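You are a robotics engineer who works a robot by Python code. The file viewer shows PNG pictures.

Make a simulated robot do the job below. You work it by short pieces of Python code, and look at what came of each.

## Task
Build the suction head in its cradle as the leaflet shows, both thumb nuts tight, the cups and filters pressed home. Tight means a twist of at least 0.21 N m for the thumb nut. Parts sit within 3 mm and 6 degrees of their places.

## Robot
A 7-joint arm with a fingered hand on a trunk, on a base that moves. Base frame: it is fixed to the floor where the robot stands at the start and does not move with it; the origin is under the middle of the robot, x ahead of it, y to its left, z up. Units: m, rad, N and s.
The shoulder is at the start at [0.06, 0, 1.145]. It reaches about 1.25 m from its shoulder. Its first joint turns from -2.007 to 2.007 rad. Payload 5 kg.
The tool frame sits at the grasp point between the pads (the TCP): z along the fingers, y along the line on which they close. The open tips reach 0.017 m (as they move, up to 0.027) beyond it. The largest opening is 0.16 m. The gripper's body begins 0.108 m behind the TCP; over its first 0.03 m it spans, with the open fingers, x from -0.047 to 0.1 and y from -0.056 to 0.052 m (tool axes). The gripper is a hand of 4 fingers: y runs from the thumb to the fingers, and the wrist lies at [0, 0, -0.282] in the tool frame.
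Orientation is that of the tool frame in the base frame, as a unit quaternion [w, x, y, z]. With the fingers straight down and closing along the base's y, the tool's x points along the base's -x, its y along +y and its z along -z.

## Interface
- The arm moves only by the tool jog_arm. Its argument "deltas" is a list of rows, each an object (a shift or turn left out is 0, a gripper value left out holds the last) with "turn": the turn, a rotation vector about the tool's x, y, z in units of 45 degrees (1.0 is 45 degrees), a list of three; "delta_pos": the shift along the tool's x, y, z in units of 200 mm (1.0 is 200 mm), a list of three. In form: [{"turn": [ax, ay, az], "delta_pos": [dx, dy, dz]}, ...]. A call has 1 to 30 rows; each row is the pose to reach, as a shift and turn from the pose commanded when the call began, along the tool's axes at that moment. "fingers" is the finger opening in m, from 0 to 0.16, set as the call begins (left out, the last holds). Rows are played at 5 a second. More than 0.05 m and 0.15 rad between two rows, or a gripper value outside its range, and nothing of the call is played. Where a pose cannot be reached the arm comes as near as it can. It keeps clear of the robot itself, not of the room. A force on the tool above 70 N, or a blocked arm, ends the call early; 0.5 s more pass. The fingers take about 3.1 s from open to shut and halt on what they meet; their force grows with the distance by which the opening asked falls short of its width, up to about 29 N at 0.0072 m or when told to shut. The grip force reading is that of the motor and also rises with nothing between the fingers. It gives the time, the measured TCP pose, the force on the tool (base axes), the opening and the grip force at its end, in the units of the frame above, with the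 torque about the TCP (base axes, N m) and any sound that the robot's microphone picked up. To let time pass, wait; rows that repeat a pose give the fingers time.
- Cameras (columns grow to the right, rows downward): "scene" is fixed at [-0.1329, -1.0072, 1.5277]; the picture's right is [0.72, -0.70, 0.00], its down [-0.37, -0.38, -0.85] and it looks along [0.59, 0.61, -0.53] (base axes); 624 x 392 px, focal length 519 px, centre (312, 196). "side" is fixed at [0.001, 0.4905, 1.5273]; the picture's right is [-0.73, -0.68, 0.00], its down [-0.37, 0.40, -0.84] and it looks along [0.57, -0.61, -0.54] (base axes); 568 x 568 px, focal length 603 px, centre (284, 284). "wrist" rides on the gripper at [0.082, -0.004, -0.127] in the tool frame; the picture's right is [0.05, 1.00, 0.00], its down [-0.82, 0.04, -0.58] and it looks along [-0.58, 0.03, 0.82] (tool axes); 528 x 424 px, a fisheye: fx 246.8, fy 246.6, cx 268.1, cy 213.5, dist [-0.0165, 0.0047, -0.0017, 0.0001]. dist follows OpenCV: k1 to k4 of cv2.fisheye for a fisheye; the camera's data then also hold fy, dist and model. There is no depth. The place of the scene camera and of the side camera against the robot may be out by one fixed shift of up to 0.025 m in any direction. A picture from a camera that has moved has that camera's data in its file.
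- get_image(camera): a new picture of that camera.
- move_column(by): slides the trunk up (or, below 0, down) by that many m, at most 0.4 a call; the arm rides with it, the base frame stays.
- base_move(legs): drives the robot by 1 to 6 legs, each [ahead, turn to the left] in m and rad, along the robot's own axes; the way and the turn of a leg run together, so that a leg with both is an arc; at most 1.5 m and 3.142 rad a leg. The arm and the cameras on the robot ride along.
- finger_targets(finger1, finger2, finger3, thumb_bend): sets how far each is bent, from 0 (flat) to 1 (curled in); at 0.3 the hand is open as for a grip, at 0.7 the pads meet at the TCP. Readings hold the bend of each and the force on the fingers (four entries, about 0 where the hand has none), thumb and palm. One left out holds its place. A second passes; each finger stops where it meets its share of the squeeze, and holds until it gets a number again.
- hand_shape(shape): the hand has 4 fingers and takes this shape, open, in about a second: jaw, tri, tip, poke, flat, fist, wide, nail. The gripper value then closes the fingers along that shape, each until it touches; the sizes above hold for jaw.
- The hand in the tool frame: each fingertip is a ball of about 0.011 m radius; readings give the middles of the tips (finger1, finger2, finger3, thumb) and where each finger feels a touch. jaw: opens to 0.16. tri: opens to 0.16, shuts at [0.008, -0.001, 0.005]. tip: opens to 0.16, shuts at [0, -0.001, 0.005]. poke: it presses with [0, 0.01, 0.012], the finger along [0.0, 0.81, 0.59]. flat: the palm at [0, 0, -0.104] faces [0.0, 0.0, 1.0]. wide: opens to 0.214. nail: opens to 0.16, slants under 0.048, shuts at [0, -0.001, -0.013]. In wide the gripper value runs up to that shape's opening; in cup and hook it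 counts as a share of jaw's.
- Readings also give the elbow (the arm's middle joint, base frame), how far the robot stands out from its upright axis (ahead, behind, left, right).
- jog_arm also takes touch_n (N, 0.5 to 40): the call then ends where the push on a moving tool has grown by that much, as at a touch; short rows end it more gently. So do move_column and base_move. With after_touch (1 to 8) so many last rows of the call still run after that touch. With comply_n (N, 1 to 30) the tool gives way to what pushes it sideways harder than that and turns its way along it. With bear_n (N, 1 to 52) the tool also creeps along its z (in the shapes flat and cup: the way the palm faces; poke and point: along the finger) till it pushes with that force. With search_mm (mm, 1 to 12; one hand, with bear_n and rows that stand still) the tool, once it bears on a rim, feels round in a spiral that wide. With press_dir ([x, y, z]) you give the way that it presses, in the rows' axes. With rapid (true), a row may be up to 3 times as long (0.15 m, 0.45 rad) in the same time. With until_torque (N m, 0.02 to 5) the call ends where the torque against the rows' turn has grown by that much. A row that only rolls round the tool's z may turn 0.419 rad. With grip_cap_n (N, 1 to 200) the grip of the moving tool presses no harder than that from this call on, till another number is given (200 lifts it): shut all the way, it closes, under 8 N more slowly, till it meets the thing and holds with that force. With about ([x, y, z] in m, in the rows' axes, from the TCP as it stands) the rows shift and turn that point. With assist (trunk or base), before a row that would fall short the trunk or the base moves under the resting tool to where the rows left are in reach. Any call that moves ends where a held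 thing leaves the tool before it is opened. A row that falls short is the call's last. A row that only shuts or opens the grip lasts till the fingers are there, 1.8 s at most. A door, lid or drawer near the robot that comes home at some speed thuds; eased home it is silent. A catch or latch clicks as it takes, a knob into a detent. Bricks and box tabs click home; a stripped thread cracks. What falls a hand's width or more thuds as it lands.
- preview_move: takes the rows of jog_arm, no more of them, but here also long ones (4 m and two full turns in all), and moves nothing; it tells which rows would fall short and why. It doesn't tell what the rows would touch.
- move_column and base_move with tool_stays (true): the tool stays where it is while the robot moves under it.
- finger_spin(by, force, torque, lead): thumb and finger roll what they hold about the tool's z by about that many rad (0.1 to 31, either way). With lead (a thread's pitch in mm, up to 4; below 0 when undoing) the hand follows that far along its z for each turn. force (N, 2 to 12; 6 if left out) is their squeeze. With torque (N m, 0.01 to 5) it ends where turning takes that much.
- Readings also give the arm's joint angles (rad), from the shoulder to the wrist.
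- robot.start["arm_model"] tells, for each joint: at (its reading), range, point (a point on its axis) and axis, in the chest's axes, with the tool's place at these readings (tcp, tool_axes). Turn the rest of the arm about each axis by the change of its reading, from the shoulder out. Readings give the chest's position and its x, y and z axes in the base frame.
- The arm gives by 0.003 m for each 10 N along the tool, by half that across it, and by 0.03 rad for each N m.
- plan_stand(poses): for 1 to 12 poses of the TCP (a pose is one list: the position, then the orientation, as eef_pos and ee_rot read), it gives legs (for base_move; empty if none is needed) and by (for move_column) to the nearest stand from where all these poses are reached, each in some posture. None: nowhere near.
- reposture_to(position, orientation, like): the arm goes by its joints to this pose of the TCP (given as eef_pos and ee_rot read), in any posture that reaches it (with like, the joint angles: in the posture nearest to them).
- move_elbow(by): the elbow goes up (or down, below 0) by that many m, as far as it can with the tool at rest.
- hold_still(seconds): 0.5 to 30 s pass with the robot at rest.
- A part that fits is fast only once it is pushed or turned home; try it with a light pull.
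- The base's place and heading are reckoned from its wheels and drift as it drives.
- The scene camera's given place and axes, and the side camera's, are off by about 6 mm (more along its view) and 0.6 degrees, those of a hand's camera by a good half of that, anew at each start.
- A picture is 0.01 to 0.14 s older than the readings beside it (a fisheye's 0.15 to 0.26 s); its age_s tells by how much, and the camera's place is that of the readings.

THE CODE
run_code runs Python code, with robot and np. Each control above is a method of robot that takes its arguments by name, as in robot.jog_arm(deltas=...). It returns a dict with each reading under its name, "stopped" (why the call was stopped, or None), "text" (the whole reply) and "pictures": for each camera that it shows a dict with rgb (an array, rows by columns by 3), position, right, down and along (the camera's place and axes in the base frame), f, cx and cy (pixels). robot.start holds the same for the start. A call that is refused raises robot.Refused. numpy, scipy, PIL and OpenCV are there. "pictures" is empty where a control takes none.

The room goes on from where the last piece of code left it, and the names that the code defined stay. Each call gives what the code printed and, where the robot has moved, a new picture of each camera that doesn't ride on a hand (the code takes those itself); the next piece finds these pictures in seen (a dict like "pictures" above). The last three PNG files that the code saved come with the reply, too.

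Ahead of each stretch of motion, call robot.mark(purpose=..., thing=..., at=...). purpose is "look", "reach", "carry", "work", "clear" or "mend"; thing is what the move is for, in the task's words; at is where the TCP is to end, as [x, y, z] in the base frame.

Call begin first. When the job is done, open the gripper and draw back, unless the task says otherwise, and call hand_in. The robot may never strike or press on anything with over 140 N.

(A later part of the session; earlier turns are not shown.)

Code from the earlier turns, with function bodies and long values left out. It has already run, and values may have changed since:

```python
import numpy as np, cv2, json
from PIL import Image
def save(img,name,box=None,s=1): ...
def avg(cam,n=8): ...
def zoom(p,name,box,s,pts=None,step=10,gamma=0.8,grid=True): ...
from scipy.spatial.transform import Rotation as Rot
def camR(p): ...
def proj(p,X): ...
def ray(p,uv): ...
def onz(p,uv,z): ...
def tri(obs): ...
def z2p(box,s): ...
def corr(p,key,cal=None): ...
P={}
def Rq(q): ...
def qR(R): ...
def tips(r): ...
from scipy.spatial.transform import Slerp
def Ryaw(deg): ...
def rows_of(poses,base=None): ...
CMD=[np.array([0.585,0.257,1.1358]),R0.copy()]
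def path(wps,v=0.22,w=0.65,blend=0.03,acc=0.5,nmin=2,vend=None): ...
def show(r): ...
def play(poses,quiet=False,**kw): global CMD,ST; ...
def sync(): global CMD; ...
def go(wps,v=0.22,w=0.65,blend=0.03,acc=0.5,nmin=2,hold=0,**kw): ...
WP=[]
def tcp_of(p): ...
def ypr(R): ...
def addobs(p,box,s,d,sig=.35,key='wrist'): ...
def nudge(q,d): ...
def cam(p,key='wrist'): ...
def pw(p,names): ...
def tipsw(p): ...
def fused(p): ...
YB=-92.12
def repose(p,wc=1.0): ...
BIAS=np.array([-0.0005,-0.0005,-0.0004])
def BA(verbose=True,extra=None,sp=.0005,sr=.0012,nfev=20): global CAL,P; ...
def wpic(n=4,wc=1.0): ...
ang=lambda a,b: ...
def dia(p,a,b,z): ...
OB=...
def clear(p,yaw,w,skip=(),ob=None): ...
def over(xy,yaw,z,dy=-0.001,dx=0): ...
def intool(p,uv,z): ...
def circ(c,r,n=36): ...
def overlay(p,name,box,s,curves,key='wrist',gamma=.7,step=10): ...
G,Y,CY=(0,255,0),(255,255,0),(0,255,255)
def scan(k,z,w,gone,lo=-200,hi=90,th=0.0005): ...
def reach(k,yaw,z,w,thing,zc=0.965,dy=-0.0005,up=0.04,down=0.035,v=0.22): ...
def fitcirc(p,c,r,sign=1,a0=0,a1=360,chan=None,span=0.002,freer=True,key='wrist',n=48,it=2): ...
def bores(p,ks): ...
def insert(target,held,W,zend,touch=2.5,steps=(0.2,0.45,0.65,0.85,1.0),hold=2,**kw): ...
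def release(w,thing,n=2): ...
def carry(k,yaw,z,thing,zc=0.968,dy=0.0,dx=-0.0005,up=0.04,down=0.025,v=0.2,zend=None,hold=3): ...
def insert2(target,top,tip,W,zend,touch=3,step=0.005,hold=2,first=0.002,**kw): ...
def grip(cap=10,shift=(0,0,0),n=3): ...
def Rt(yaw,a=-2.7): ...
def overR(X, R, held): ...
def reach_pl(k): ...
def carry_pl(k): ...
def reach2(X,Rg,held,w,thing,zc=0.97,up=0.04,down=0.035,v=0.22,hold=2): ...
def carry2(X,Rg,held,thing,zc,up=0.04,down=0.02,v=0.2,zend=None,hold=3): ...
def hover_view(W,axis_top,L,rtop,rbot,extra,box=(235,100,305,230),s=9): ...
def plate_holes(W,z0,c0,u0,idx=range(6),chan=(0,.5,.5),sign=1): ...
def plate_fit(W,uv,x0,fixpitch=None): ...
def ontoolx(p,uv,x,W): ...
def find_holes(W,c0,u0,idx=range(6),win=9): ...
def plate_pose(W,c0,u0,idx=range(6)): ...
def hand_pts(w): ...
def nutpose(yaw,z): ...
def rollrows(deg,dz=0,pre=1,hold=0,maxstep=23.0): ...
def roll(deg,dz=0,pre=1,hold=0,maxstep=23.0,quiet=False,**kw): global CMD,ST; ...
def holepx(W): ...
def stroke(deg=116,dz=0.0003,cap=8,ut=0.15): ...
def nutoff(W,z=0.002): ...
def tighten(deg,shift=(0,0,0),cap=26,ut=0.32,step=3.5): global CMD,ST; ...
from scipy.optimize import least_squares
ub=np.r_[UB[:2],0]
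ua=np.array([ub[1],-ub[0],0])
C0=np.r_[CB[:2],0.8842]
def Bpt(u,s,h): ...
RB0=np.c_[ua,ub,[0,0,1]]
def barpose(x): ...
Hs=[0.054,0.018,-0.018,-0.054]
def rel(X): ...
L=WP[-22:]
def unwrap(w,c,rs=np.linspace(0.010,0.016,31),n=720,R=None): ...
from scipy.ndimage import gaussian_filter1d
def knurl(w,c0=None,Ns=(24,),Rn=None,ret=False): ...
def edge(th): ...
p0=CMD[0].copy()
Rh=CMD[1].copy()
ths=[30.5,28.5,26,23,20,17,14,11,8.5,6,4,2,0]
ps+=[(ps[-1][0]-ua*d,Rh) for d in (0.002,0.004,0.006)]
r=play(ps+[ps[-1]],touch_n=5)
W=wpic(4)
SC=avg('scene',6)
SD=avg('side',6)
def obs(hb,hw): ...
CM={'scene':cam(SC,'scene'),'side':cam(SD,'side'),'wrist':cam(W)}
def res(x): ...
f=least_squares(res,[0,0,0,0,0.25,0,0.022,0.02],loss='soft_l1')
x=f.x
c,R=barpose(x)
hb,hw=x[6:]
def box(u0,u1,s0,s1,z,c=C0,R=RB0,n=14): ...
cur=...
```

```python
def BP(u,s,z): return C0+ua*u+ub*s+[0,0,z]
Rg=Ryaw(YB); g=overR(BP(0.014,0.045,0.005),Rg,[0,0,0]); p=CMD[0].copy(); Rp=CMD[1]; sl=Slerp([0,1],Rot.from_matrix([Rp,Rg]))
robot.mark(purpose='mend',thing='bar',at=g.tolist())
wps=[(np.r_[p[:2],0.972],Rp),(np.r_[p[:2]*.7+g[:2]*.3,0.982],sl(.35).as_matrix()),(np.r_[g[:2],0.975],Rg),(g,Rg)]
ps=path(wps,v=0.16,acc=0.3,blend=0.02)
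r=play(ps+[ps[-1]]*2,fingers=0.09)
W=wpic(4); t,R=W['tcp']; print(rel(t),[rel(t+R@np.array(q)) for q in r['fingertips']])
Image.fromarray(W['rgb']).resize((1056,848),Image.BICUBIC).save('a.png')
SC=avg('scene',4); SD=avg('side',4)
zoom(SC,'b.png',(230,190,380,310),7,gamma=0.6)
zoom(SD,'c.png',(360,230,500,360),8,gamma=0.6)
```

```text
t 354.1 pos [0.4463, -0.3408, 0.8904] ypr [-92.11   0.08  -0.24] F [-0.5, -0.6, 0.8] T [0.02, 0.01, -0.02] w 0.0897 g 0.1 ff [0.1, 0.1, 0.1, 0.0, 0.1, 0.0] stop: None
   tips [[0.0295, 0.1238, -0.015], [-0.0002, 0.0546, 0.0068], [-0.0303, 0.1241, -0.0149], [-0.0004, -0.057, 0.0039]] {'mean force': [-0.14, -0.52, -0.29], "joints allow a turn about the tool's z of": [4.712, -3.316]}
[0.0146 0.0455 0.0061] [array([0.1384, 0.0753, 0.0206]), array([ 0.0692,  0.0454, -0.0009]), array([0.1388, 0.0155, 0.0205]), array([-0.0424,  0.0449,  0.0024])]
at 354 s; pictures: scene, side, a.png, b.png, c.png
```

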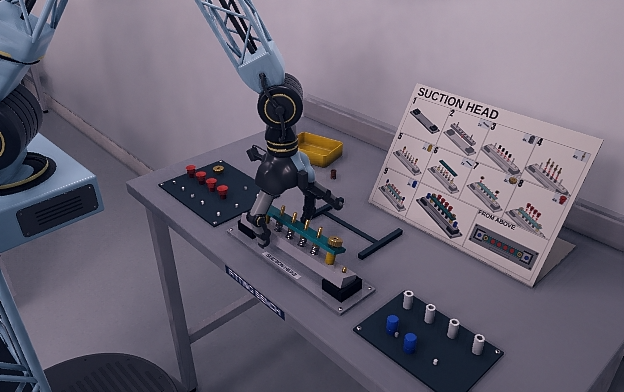

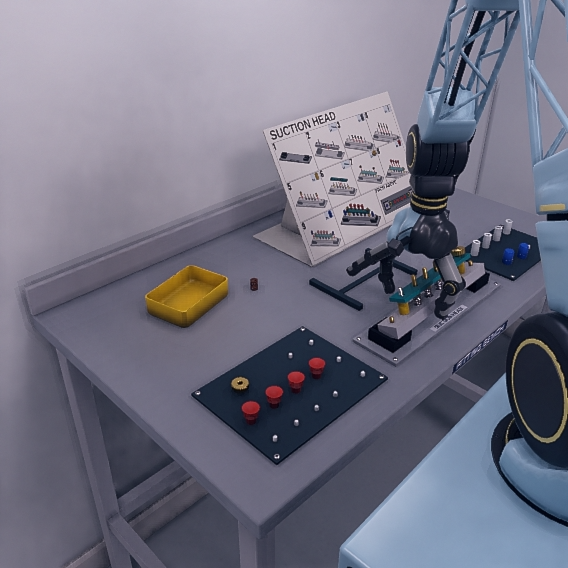

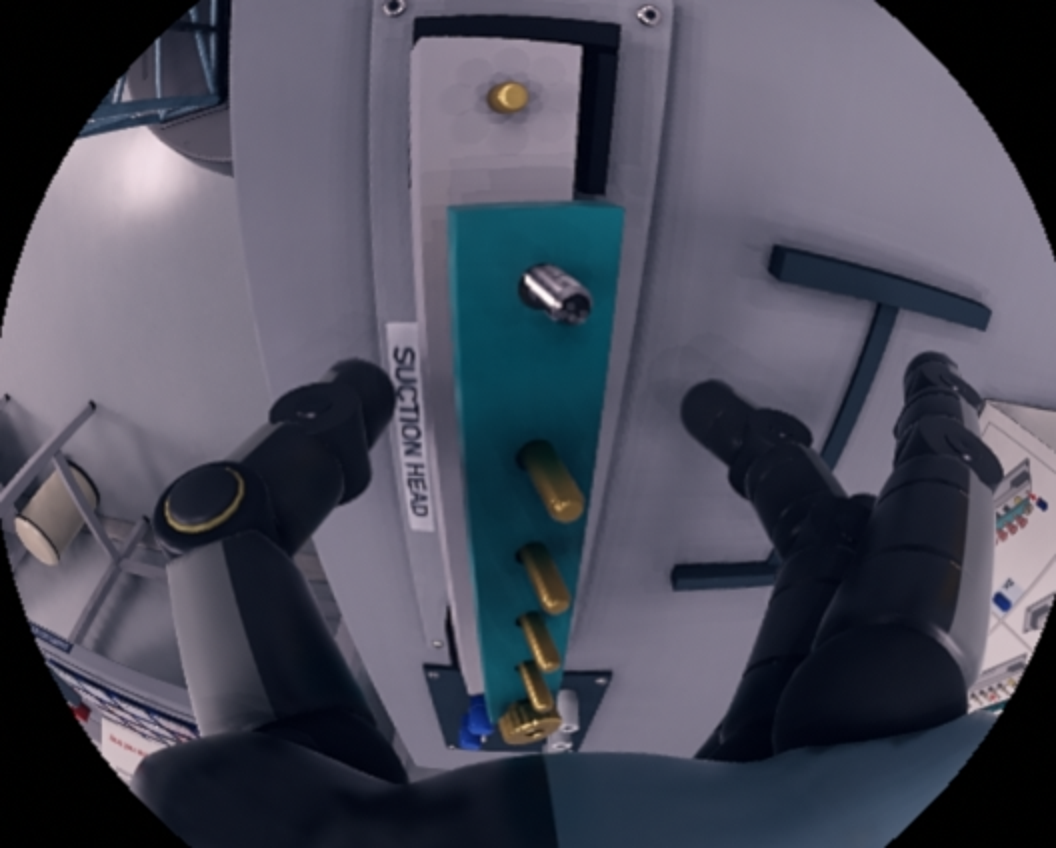

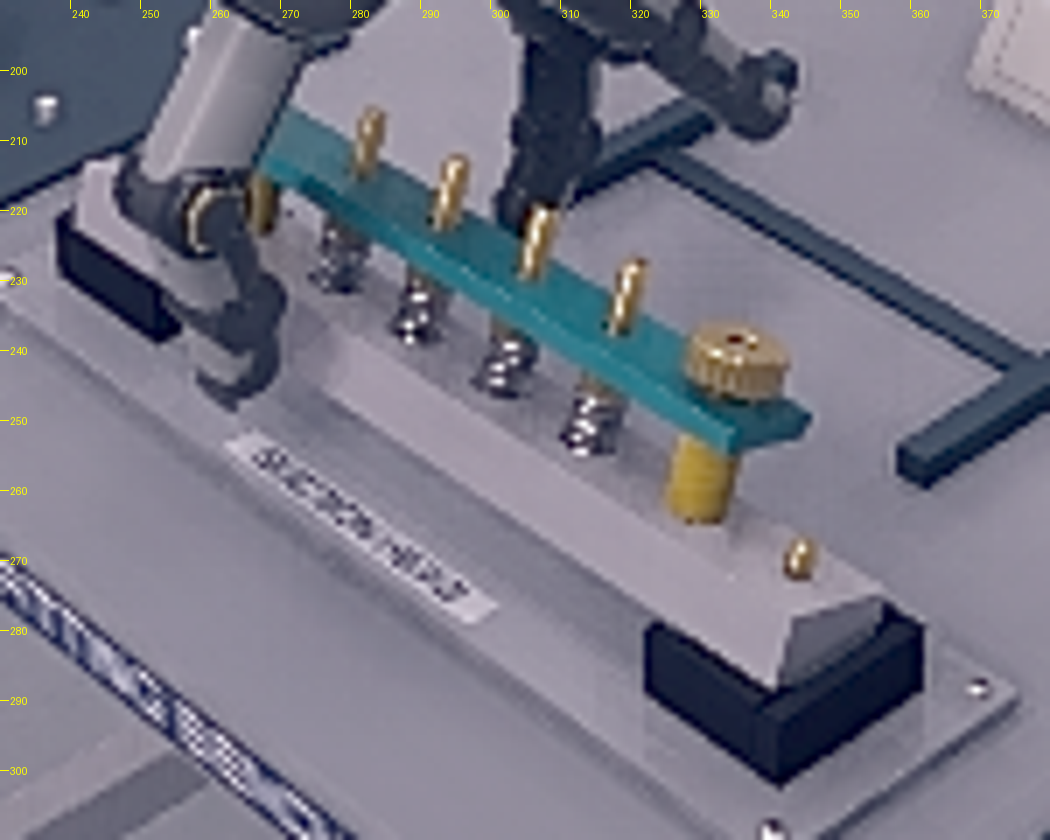

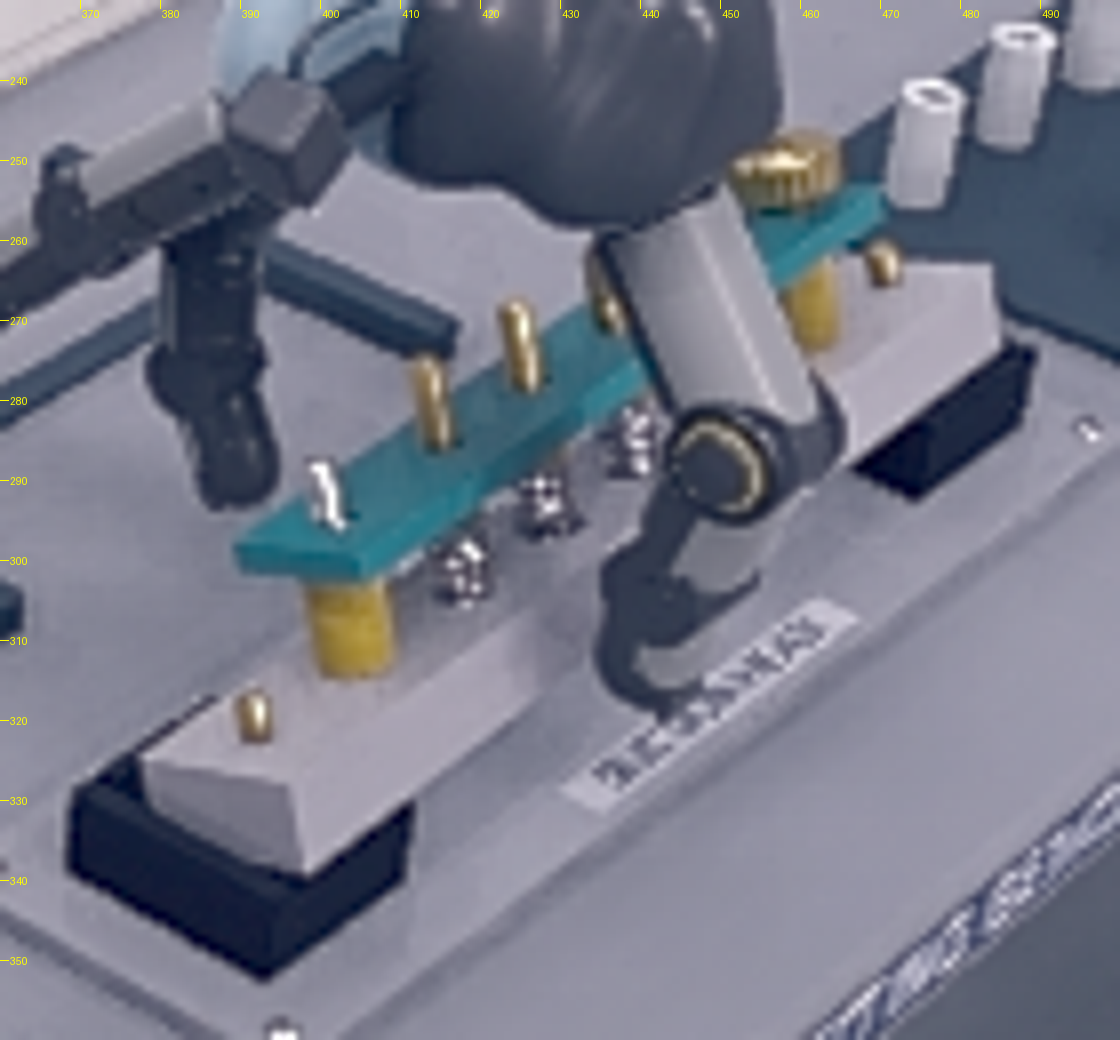

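```python
p0=CMD[0].copy(); Rh=CMD[1].copy()
steps=[(0.003,0),(0.007,0),(0.009,0.0003),(0.0105,0.0006),(0.012,0.001),(0.013,0.0015),(0.014,0.002),(0.015,0.003),(0.0155,0.0045),(0.0155,0.006)]
ps=[(p0+ua*a-[0,0,b],Rh) for a,b in steps]
robot.mark(purpose='mend',thing='bar',at=ps[-1][0].tolist())
r=play(ps+[ps[-1]]*2,touch_n=9); print(r['text'][-250:])
W=wpic(4); t,R=W['tcp']; print(rel(t),[rel(t+R@np.array(q)) for q in r['fingertips']])
Image.fromarray(W['rgb']).resize((1056,848),Image.BICUBIC).save('a.png')
SC=avg('scene',4); SD=avg('side',4)
zoom(SC,'b.png',(230,190,380,310),7,gamma=0.6)
zoom(SD,'c.png',(360,230,500,360),8,gamma=0.6)
```

```text
t 356.7 pos [0.4614, -0.3418, 0.884] ypr [-92.11   0.07  -0.41] F [-3.1, -0.1, 1.1] T [0.01, 0.08, -0.03] w 0.0921 g 0.1 ff [0.0, 0.1, 0.1, 0.0, 2.9, 0.1] stop: None
   tips [[0.0295, 0.1238, -0.015], [-0.0002, 0.0546, 0.0068], [-0.0303, 0.1241, -0.0149], [0.0, -0.0591, 0.0041]] {'mean force': [-2.88, -0.12, 1.23], 'touch': [None, None, None, [-0.0007, -0.0495, 0.0044]], "joints allow a turn about the tool's z of": [4.712, -3.316]}
6]
trunk travel left (down, up): [-0.5, 0.49]
robot x, y, heading: [-0.0015, 0.0008, -0.001]
stands out: [0.602, 0.31, 0.35, 0.41]
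chest position: [0.0005, -0.0004, 1.1445]
chest axes: [[1.0, 0.0, 0.0001], [0.0, 1.0, 0.0001], [-0.0001, -0.0001, 1.0]]
[ 0.0296  0.0453 -0.0003] [array([0.1534, 0.075 , 0.0141]), array([ 0.0841,  0.0452, -0.0074]), array([0.1538, 0.0152, 0.0139]), array([-0.0295,  0.0452, -0.004 ])]
at 357 s; pictures: scene, side, a.png, b.png, c.png
```

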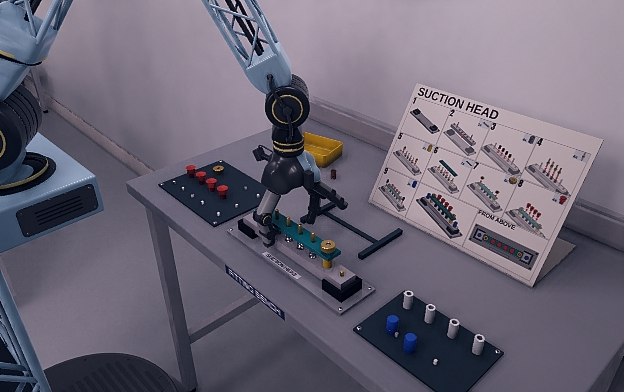

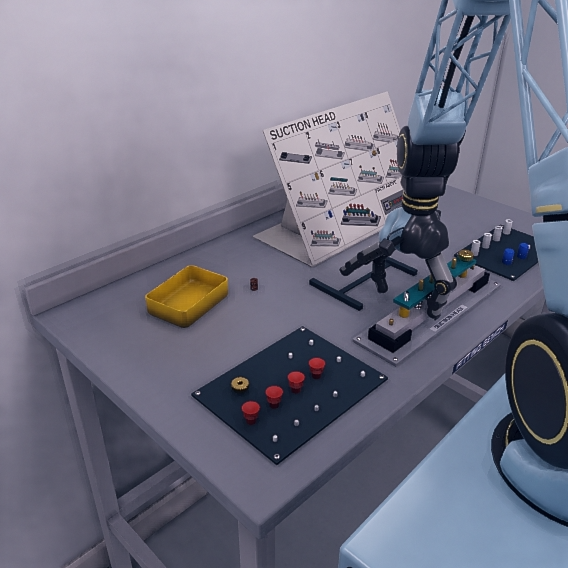

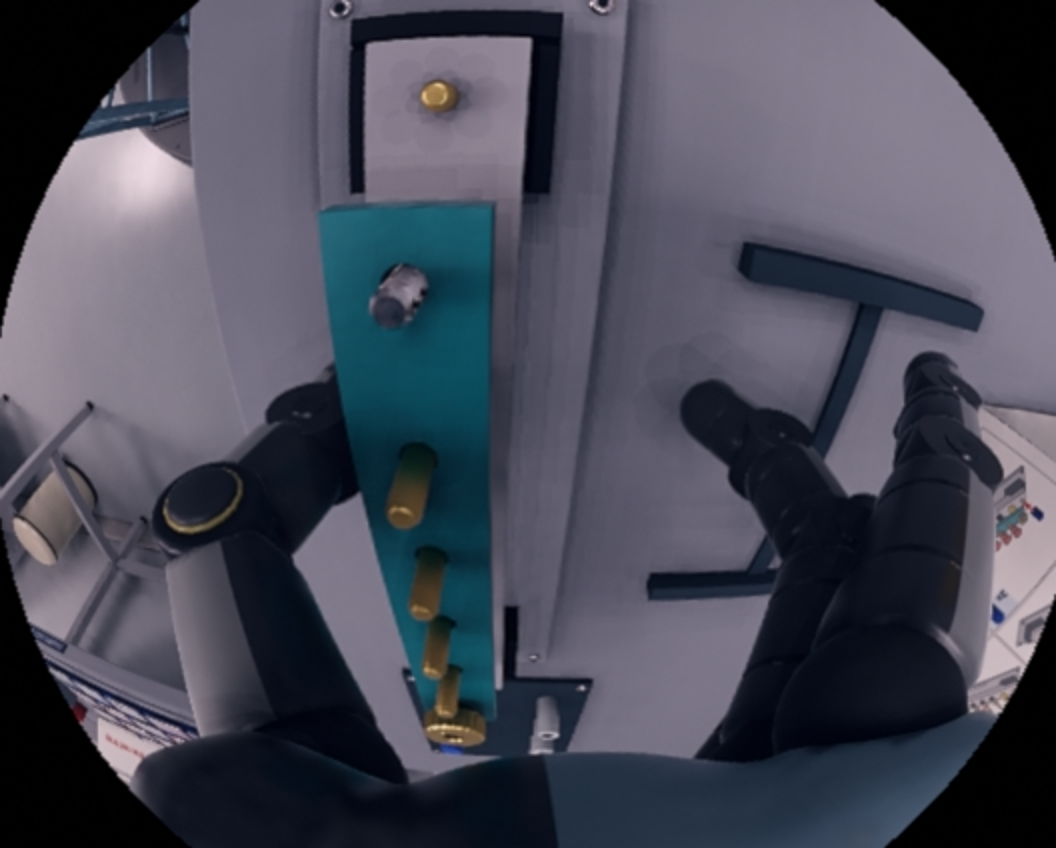

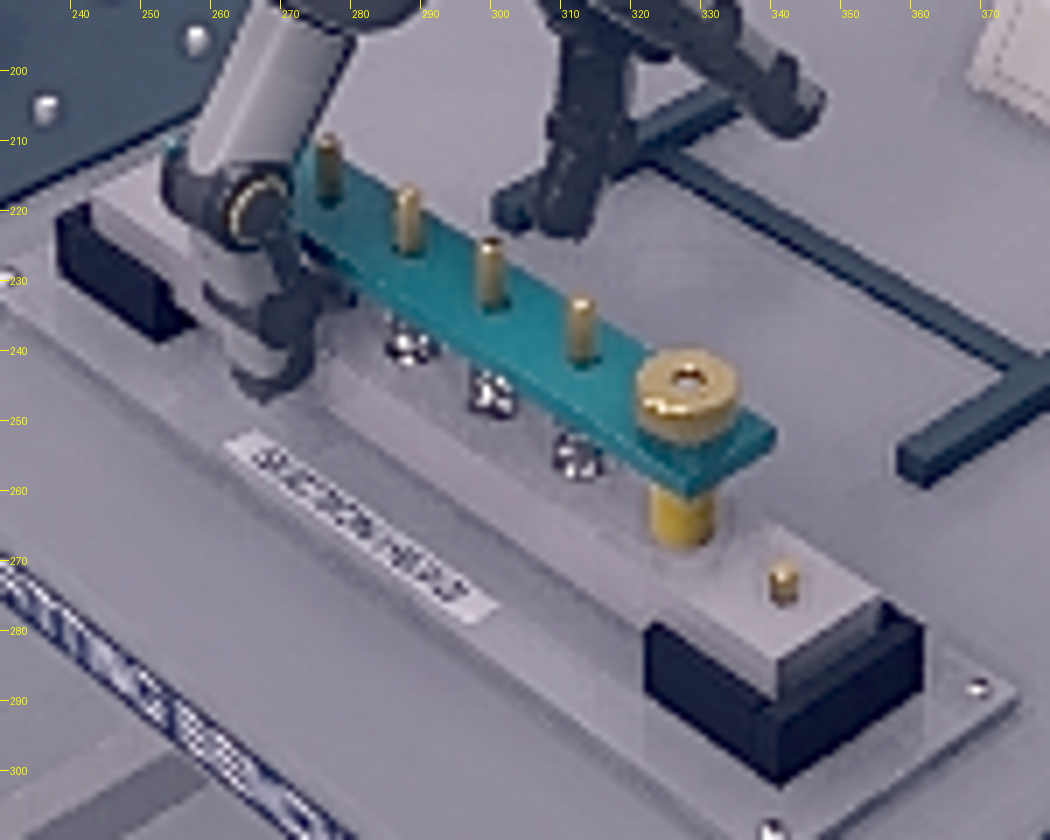

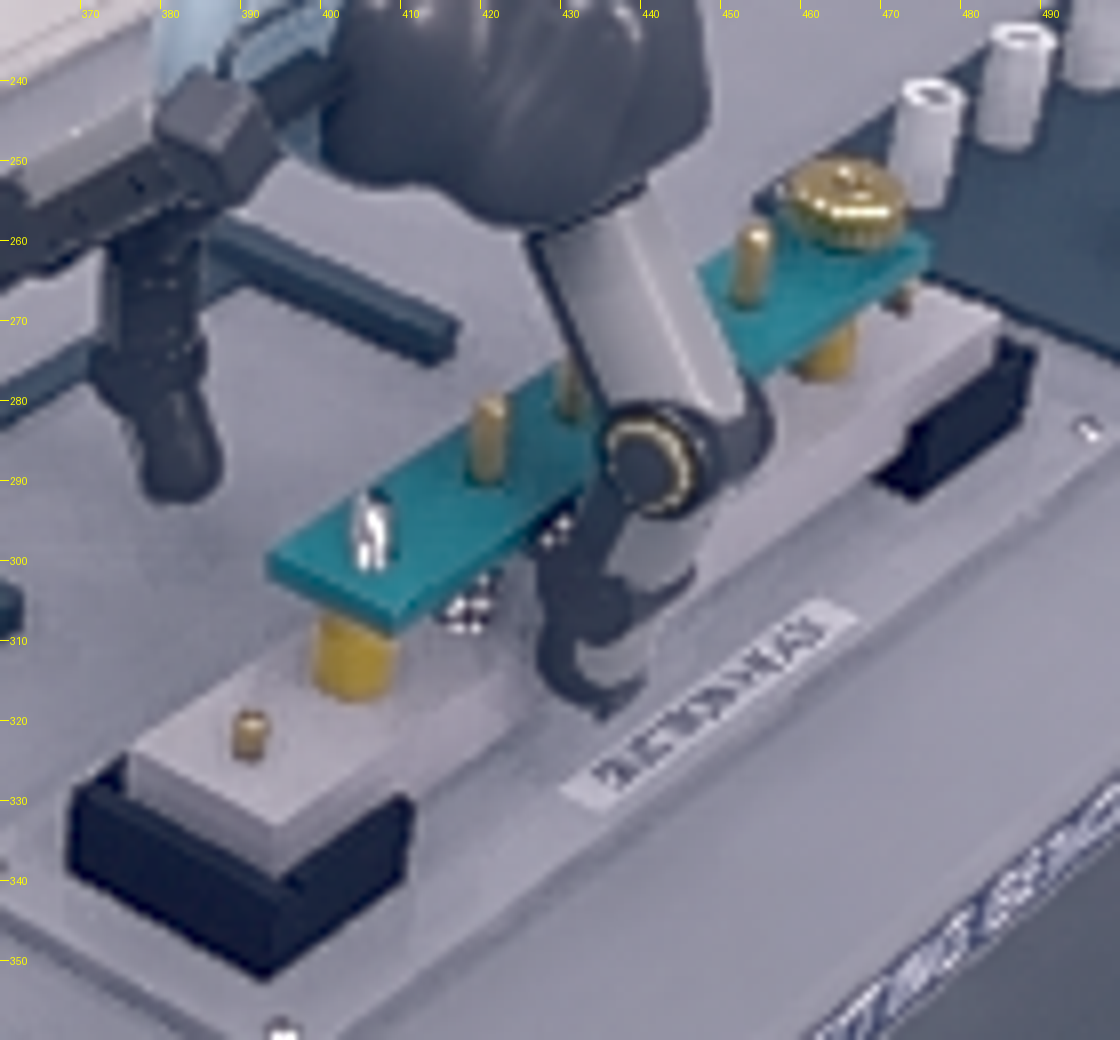

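```python
def obs(hb,hw):
    return [('scene',(-hw,-0.15,0),(341,284.3)),('scene',(0,-0.134,0.0083),(341.8,271.3)),('scene',(0,-0.054,0.0553),(313,233.2)),('scene',(0,-0.018,0.0553),(300,224.8)),('scene',(0,0.018,0.0553),(288.2,217.5)),('scene',(0,0.054,0.0553),(277,210)),
    ('side',(-hw,0.15,0),(394.3,332.8)),('side',(hw,0.15,0),(376.2,323.8)),('side',(0,0.134,0.0083),(391.3,320)),('side',(0,0.096,0.048),(406.3,292.5)),('side',(0,0.054,0.0553),(421.3,280.5)),('side',(0,-0.054,0.0553),(454.3,258.8))]+\
    [('wrist',(0,0.054,0.0553),(201,258)),('wrist',(0,0.096,0.048),(194.8,156.3)),('wrist',(0,0.134,0.0083),(217.7,47.7)),('wrist',(-hw,0.15,0),(183,21)),('wrist',(hw,0.15,0),(266,19))]
CM={'scene':cam(SC,'scene'),'side':cam(SD,'side'),'wrist':cam(W)}
f=least_squares(lambda y:res(np.r_[y,0.022,0.02]),np.zeros(6),loss='soft_l1'); x=f.x; print(x[:3],np.degrees(x[3:6]),np.round(f.fun,1))
c,R=barpose(x); print('SL',c+R@[0,0.096,0.048],P['SL'])
zoom(W,'a.png',(150,90,270,280),5)
scan('nut1',0.8665,0.038,[],lo=-160,hi=-20)
for yw in (-106,-92):
    Rg=Rt(yw,-2.0); g=overR(P['nut1'],Rg,[0,-0.0006,0.003]); print(yw,robot.preview_move(deltas=rows_of([(g,Rg)]))['text'][:300])
```

```text
[ 0.0005 -0.0012  0.0004] [-0.0501  0.059  -0.153 ] [-0.2  0.1  0.5  0.5 -0.1 -0.5  0.4  0.   0.2 -0.2 -0.1  0.1  0.5  0.1  0.1 -1.   0.3  0.1  0.9  0.2  0.4 -0.3  0.7 -0.1  0.1  0.1  0.3 -1.3  0.3 -0.2  0.
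  0.  -0.2 -0.2]
SL [ 0.4341 -0.2912  0.9325] [ 0.4333 -0.29    0.9323]
nut1 -152:1.8 -148:7.0 -144:10.6 -140:8.7 -136:7.1 -132:5.7 -128:4.8 -124:4.2 -120:3.9 -116:4.1 -112:4.7 -108:5.7 -104:6.1 -100:4.1 -96:2.3 -92:0.7 -64:0.9 -60:2.5 -56:4.4 -52:6.5 -48:8.6 -44:6.9 -40:5.4 -36:4.0 -32:2.9 -28:2.1 -24:1.7 -20:1.6
-106 every row is in reach
fingertips at the last pose, as now bent (base frame): [[0.662, 0.014, 0.888], [0.588, 0.004, 0.864], [0.645, -0.044, 0.888], [0.478, 0.035, 0.863]]
-92 every row is in reach
fingertips at the last pose, as now bent (base frame): [[0.659, 0.045, 0.888], [0.59, 0.017, 0.864], [0.657, -0.015, 0.888], [0.476, 0.021, 0.863]]
at 357 s; pictures: scene, side, a.png
```

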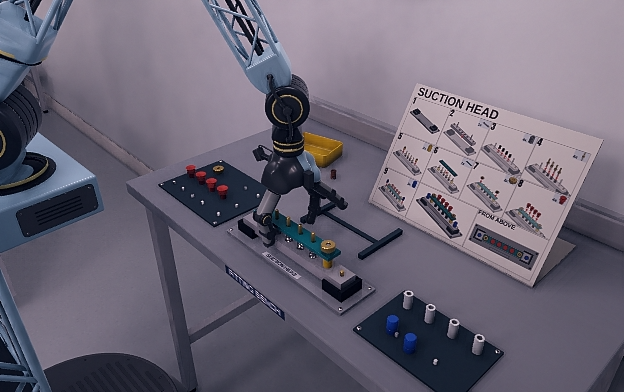

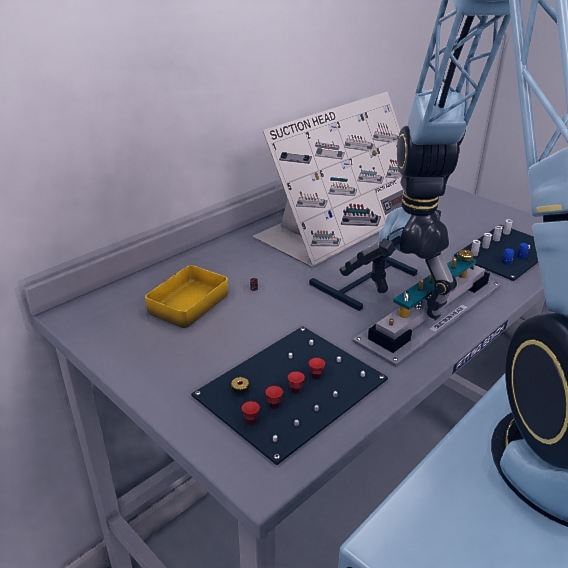

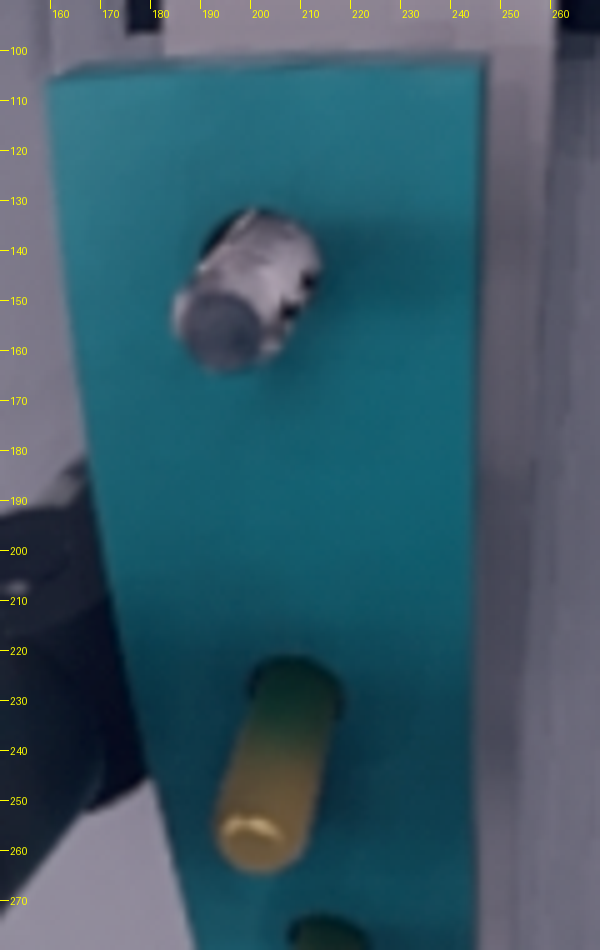

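```python
cb,Rb=barpose(x)
P['SL']=np.r_[(cb+Rb@[0,0.096,0.048])[:2],0.9323]; P['SR']=np.r_[(cb+Rb@[0,-0.096,0.048])[:2],0.9323]
for q in [(146,296),(189,266),(228,279),(186,313)]: print(onz(cam(SD,'side'),q,0.878))
for q in [(284,147),(302,132),(342,142),(324,159)]: print(onz(cam(SC,'scene'),q,0.878))
Rg=Rt(-48,-2.0); g=overR(P['nut1'],Rg,[0,-0.0006,0.003])
print([np.round(g+Rg@np.array(q),3) for q in [(0.03,0.124,-0.014),(-0.03,0.124,-0.014),(0.03,0.094,0.005),(-0.03,0.094,0.005)]])
print(robot.preview_move(deltas=rows_of([(g,Rg)]))['text'][:100])
p=CMD[0].copy(); Rp=CMD[1]; e=p-ua*0.02+ub*0.01; e[2]=0.972
robot.mark(purpose='clear',thing='bar',at=e.tolist())
r=go([(p-ua*0.02+[0,0,0.004],Rp),(np.r_[(p-ua*0.022)[:2],0.95],Rp),(e,Rp)],v=0.16,acc=0.35,blend=0.012)
```

```text
[ 0.8251 -0.0148  0.878 ]
[ 0.8516 -0.14    0.878 ]
[ 0.7578 -0.1616  0.878 ]
[ 0.7278 -0.032   0.878 ]
[ 0.72   -0.0358  0.878 ]
[ 0.8238 -0.0003  0.878 ]
[ 0.8559 -0.1295  0.878 ]
[ 0.7459 -0.1648  0.878 ]
[array([0.606, 0.123, 0.886]), array([0.646, 0.078, 0.886]), array([0.584, 0.103, 0.866]), array([0.625, 0.059, 0.866])]
every row is in reach
fingertips at the last pose, as now bent (base frame): [[0.606, 0.124, 0.888],
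t 358.3 pos [0.4432, -0.3294, 0.9728] ypr [-92.11  -0.    -0.16] F [-0.7, -1.2, 1.0] T [0.01, -0.05, 0.0] w 0.0896 g 0.1 ff [0.1, 0.0, 0.1, 0.1, 0.0, 0.0] stop: None
   tips [[0.0295, 0.1238, -0.015], [-0.0002, 0.0546, 0.0068], [-0.0303, 0.1241, -0.0149], [0.0, -0.057, 0.0041]] {"joints allow a turn about the tool's z of": [4.712, -3.316]}
at 358 s; pictures: scene, side
```

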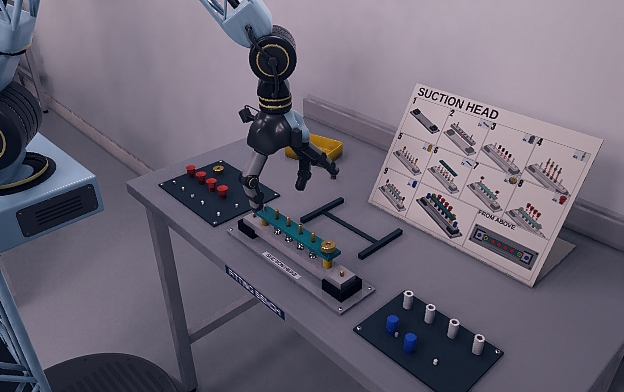

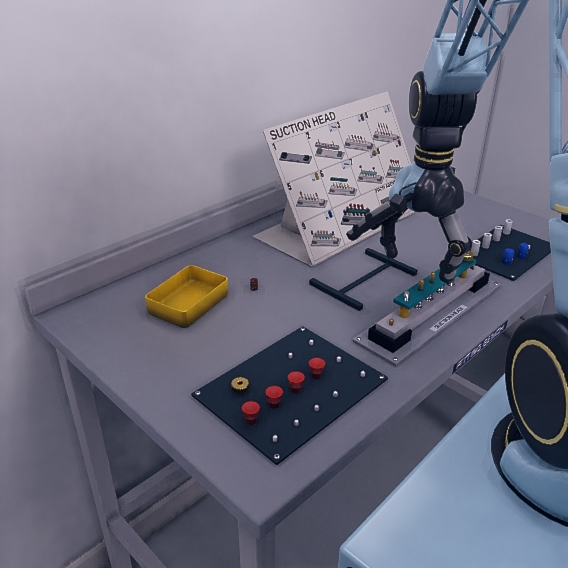

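```python
Rg=Rt(-48,-2.0); g=overR(P['nut1'],Rg,[0,-0.0006,0.003]); p=CMD[0].copy(); Rp=CMD[1]; sl=Slerp([0,1],Rot.from_matrix([Rp,Rg]))
robot.mark(purpose='reach',thing='thumb nut',at=g.tolist())
wps=[(np.r_[p[:2]*.6+g[:2]*.4,0.975],sl(.4).as_matrix()),(np.r_[g[:2]-[0.005,0.02],0.93],sl(.97).as_matrix()),(np.r_[g[:2],0.905],Rg),(g,Rg)]
ps=path(wps,v=0.22,acc=0.35,blend=[0.05,0.02,0.012])
r=play(ps+[ps[-1]]*2,fingers=0.038)
W=wpic(3); zoom(W,'a.png',(168,110,368,290),4); print(nutoff(W,0.003))
SC=avg('scene',4); SD=avg('side',4)
cur=[(circ(P[k],0.004),G) for k in('SL','SR')]
overlay(SC,'b.png',(230,190,380,310),7,cur,key='scene');overlay(SD,'c.png',(360,230,500,360),8,cur,key='side')
```

```text
t 361.4 pos [0.5358, 0.0183, 0.8694] ypr [-47.64   0.05   2.11] F [0.5, 0.6, -0.5] T [0.05, -0.01, -0.01] w 0.0375 g 0.1 ff [0.1, 0.0, 0.0, 0.1, 0.0, 0.0] stop: None
   tips [[0.0295, 0.125, -0.0154], [-0.0001, 0.0293, 0.0054], [-0.0303, 0.1241, -0.0149], [0.0007, -0.0311, 0.0039]] {'mean force': [0.07, 0.33, -0.52], "joints allow a turn about the tool's z of": [4.887, -3.316]}
(array([-0.0001, -0.0024,  0.0029]), np.float64(0.013335790145294119), np.float64(0.0001671065540901396), array([265.727 , 200.9963]))
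at 361 s; pictures: scene, side, a.png, b.png, c.png
```

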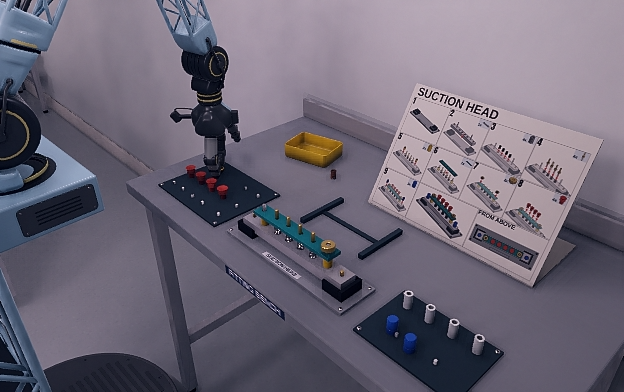

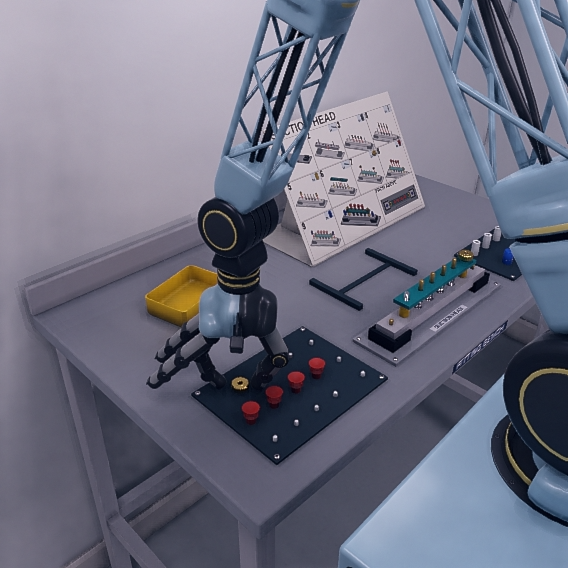

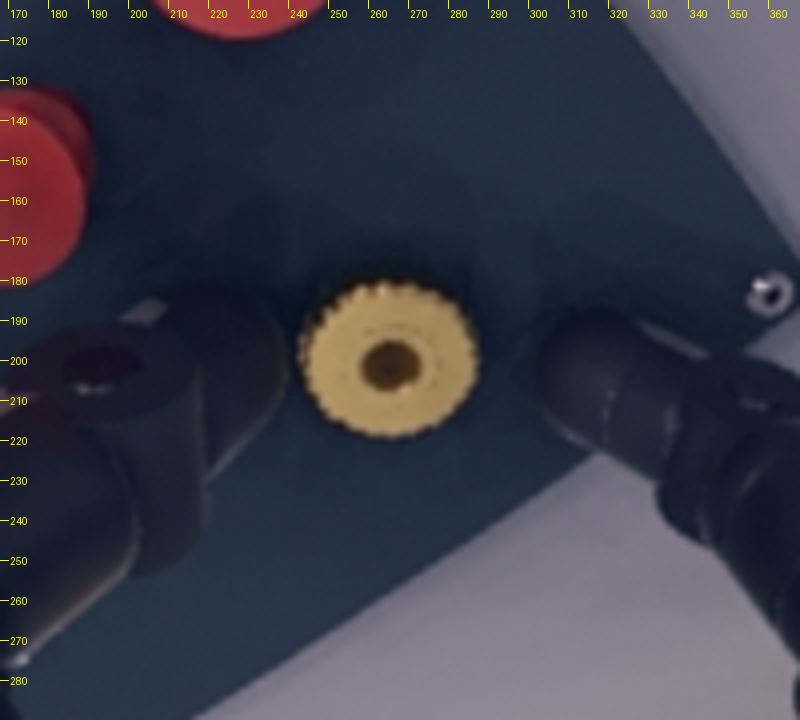

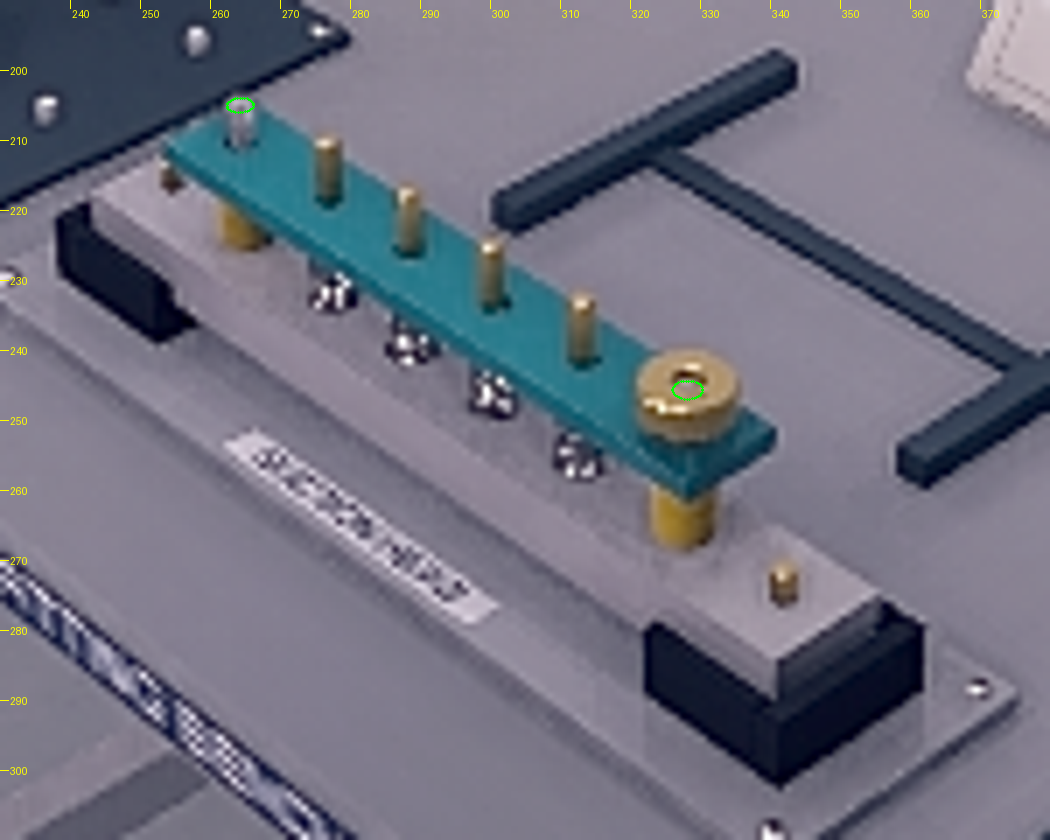

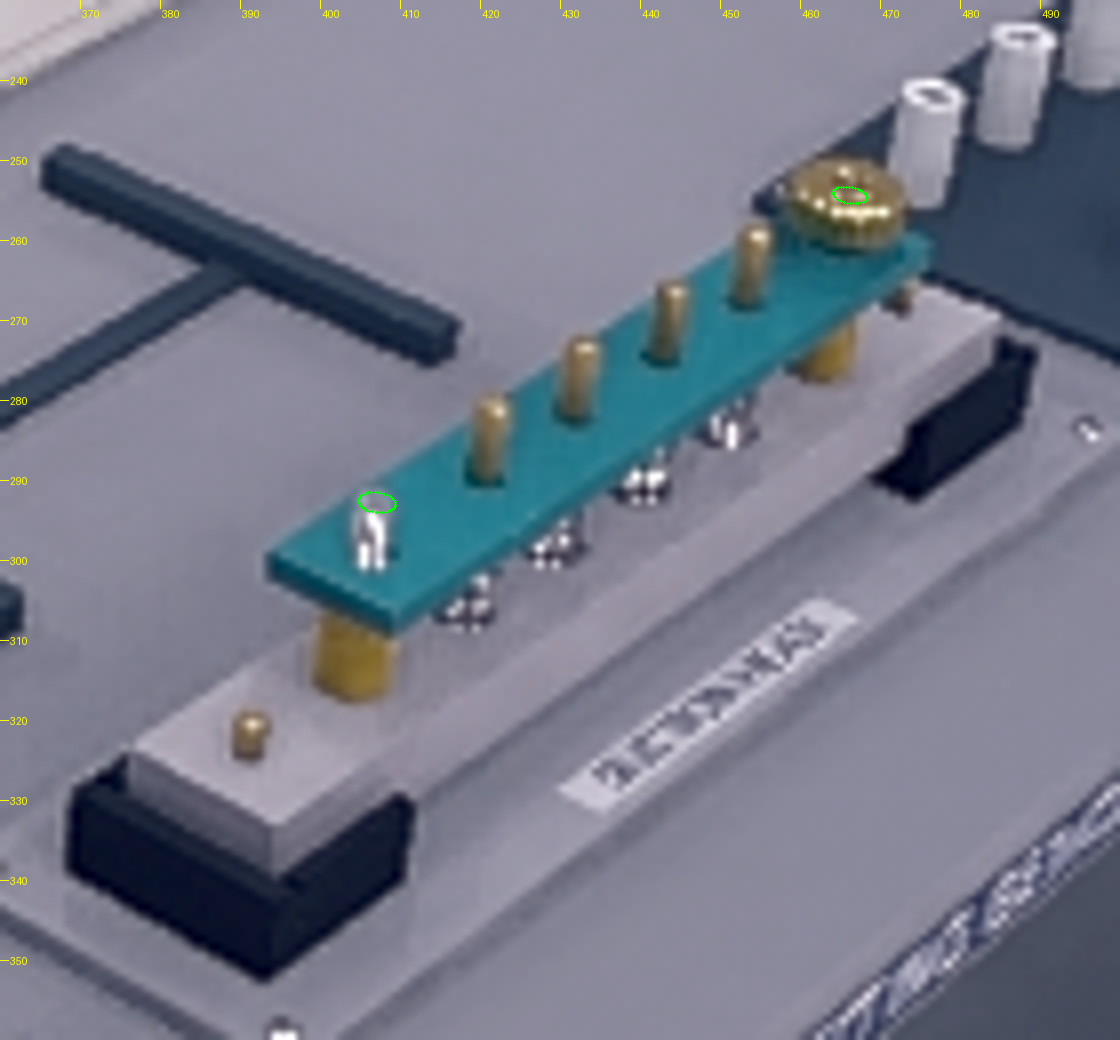

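```python
t,R=W['tcp']; print(t,R.T@(P['nut1']-t),CMD[0]+BIAS)
for z in (0.003,0.005,0.006): print(z,nutoff(W,z))
for w in WP[-30:]:
    if abs(w['st']['t']-201.4)<0.3: print(nutoff(w,0.003))
for k in ('cup1','cup2'):
    print(k,fitcirc(W,P[k],0.0137,sign=-1,chan=[1,0,-1],a0=-90,a1=90,span=0.003),P[k])
```

```text
[0.5348 0.0182 0.8683] [ 0.0001 -0.0016  0.0044] [0.534  0.0177 0.8669]
0.003 (array([-0.0001, -0.0024,  0.0029]), np.float64(0.013335790145294119), np.float64(0.0001671065540901396), array([265.727 , 200.9963]))
0.005 (array([-0.0014, -0.0024,  0.0049]), np.float64(0.013552482879506712), np.float64(0.0001695030232876023), array([265.728 , 200.9758]))
0.006 (array([-0.002 , -0.0023,  0.0059]), np.float64(0.013645804111756822), np.float64(0.0001725458071116058), array([265.7553, 200.9878]))
(array([ 0.0005, -0.0015,  0.0029]), np.float64(0.013327344908954614), np.float64(0.0001264511791734972), array([267.315 , 200.2328]))
(array([ 0.0005, -0.0015,  0.0029]), np.float64(0.013371929770752347), np.float64(0.00011812725128770789), array([267.3298, 200.1267]))
cup1 (array([0.4732, 0.0506, 0.8764]), np.float64(0.013087875747065516), np.float64(5.997048015675112e-05)) [0.473  0.0523 0.8764]
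cup2 (array([0.4714, 0.0028, 0.8765]), np.float64(0.01306200407048479), np.float64(7.12966272631954e-05)) [0.4713 0.0045 0.8765]
at 361 s; pictures: none, as the robot has not moved
```

```python
r=grip(10,shift=CMD[1]@np.array([-0.0004,-0.002,0.0006]),n=5)
W=wpic(3); o,rr,e,px=nutoff(W,0.003); t,R=W['tcp']; c,rr,e=fitcirc(W,t+R@np.array([0,0,0.003]),0.0045,sign=1,span=0.0015); o2=R.T@(c-t); print(o,o2,rr)
ok=min(r['finger forces'][1],r['finger forces'][4])>5 and np.linalg.norm(o2[:2])<0.002
if ok:
    OB.pop('nut1',None); OB['peg_nut1']=(P['nut1'][:2].copy(),0.004,0.857)
    Rg=Rt(-33,-2.0); NTOP=np.r_[o2[:2],0.003]; NBOT=NTOP+Rg.T@np.array([0,0,-0.0164])
    r=carry2(P['SL']+[0,0,0.012],Rg,NBOT,'thumb nut',zc=0.98,zend=0.943)
    W=wpic(4)
    hover_view(W,NTOP,0.0164,0.0136,0.007,[(circ(P['SL'],0.004),G),(circ(P['SL']-[0,0,0.0133],0.004),G)],box=(230,130,310,230),s=9)
```

```text
t 362.9 pos [0.5337, 0.018, 0.8674] ypr [-47.64   0.05   2.11] F [0.6, 0.2, -0.5] T [0.01, 0.02, -0.03] w 0.0246 g 10.5 ff [0.0, 8.1, 0.0, 0.0, 7.9, 0.0] stop: None
   tips [[0.03, 0.1122, -0.0061], [0.0004, 0.0211, 0.0067], [-0.0301, 0.1117, -0.0051], [0.0001, -0.024, 0.0035]] {'mean force': [0.03, -0.07, 0.27], 'touch': [None, [-0.0009, 0.0124, 0.0059], None, [0.0009, -0.0134, 0.0062]], "joints allow a turn about the tool's z of": [4.887, -3.316]}
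[-0.0001 -0.0002  0.003 ] [-0.0007 -0.0002  0.003 ] 0.004783860195040396
t 366.5 pos [0.4332, -0.2893, 0.9647] ypr [-32.99   0.18   2.22] F [-0.4, 0.4, -0.5] T [0.0, -0.01, 0.04] w 0.0244 g 9.5 ff [0.1, 7.8, 0.0, 0.0, 7.7, 0.0] stop: None
   tips [[0.0296, 0.097, 0.0031], [0.0004, 0.0211, 0.0067], [-0.0303, 0.0951, 0.0037], [0.0001, -0.024, 0.0035]] {'mean force': [0.18, -0.04, -0.66], 'touch': [None, [0.0001, 0.0133, 0.0067], None, [0.0014, -0.0141, 0.0063]], "joints allow a turn about the tool's z of": [5.76, -2.443]}
tcp [ 0.4342 -0.2897  0.9642]
axis in tool [-0.0007 -0.0002  0.003 ] [[269.3148 201.9101]]
axis in tool [-0.0008 -0.0008  0.0194] [[268.1718 188.8847]]
at 367 s; pictures: scene, side, a.png, b.png, c.png
```

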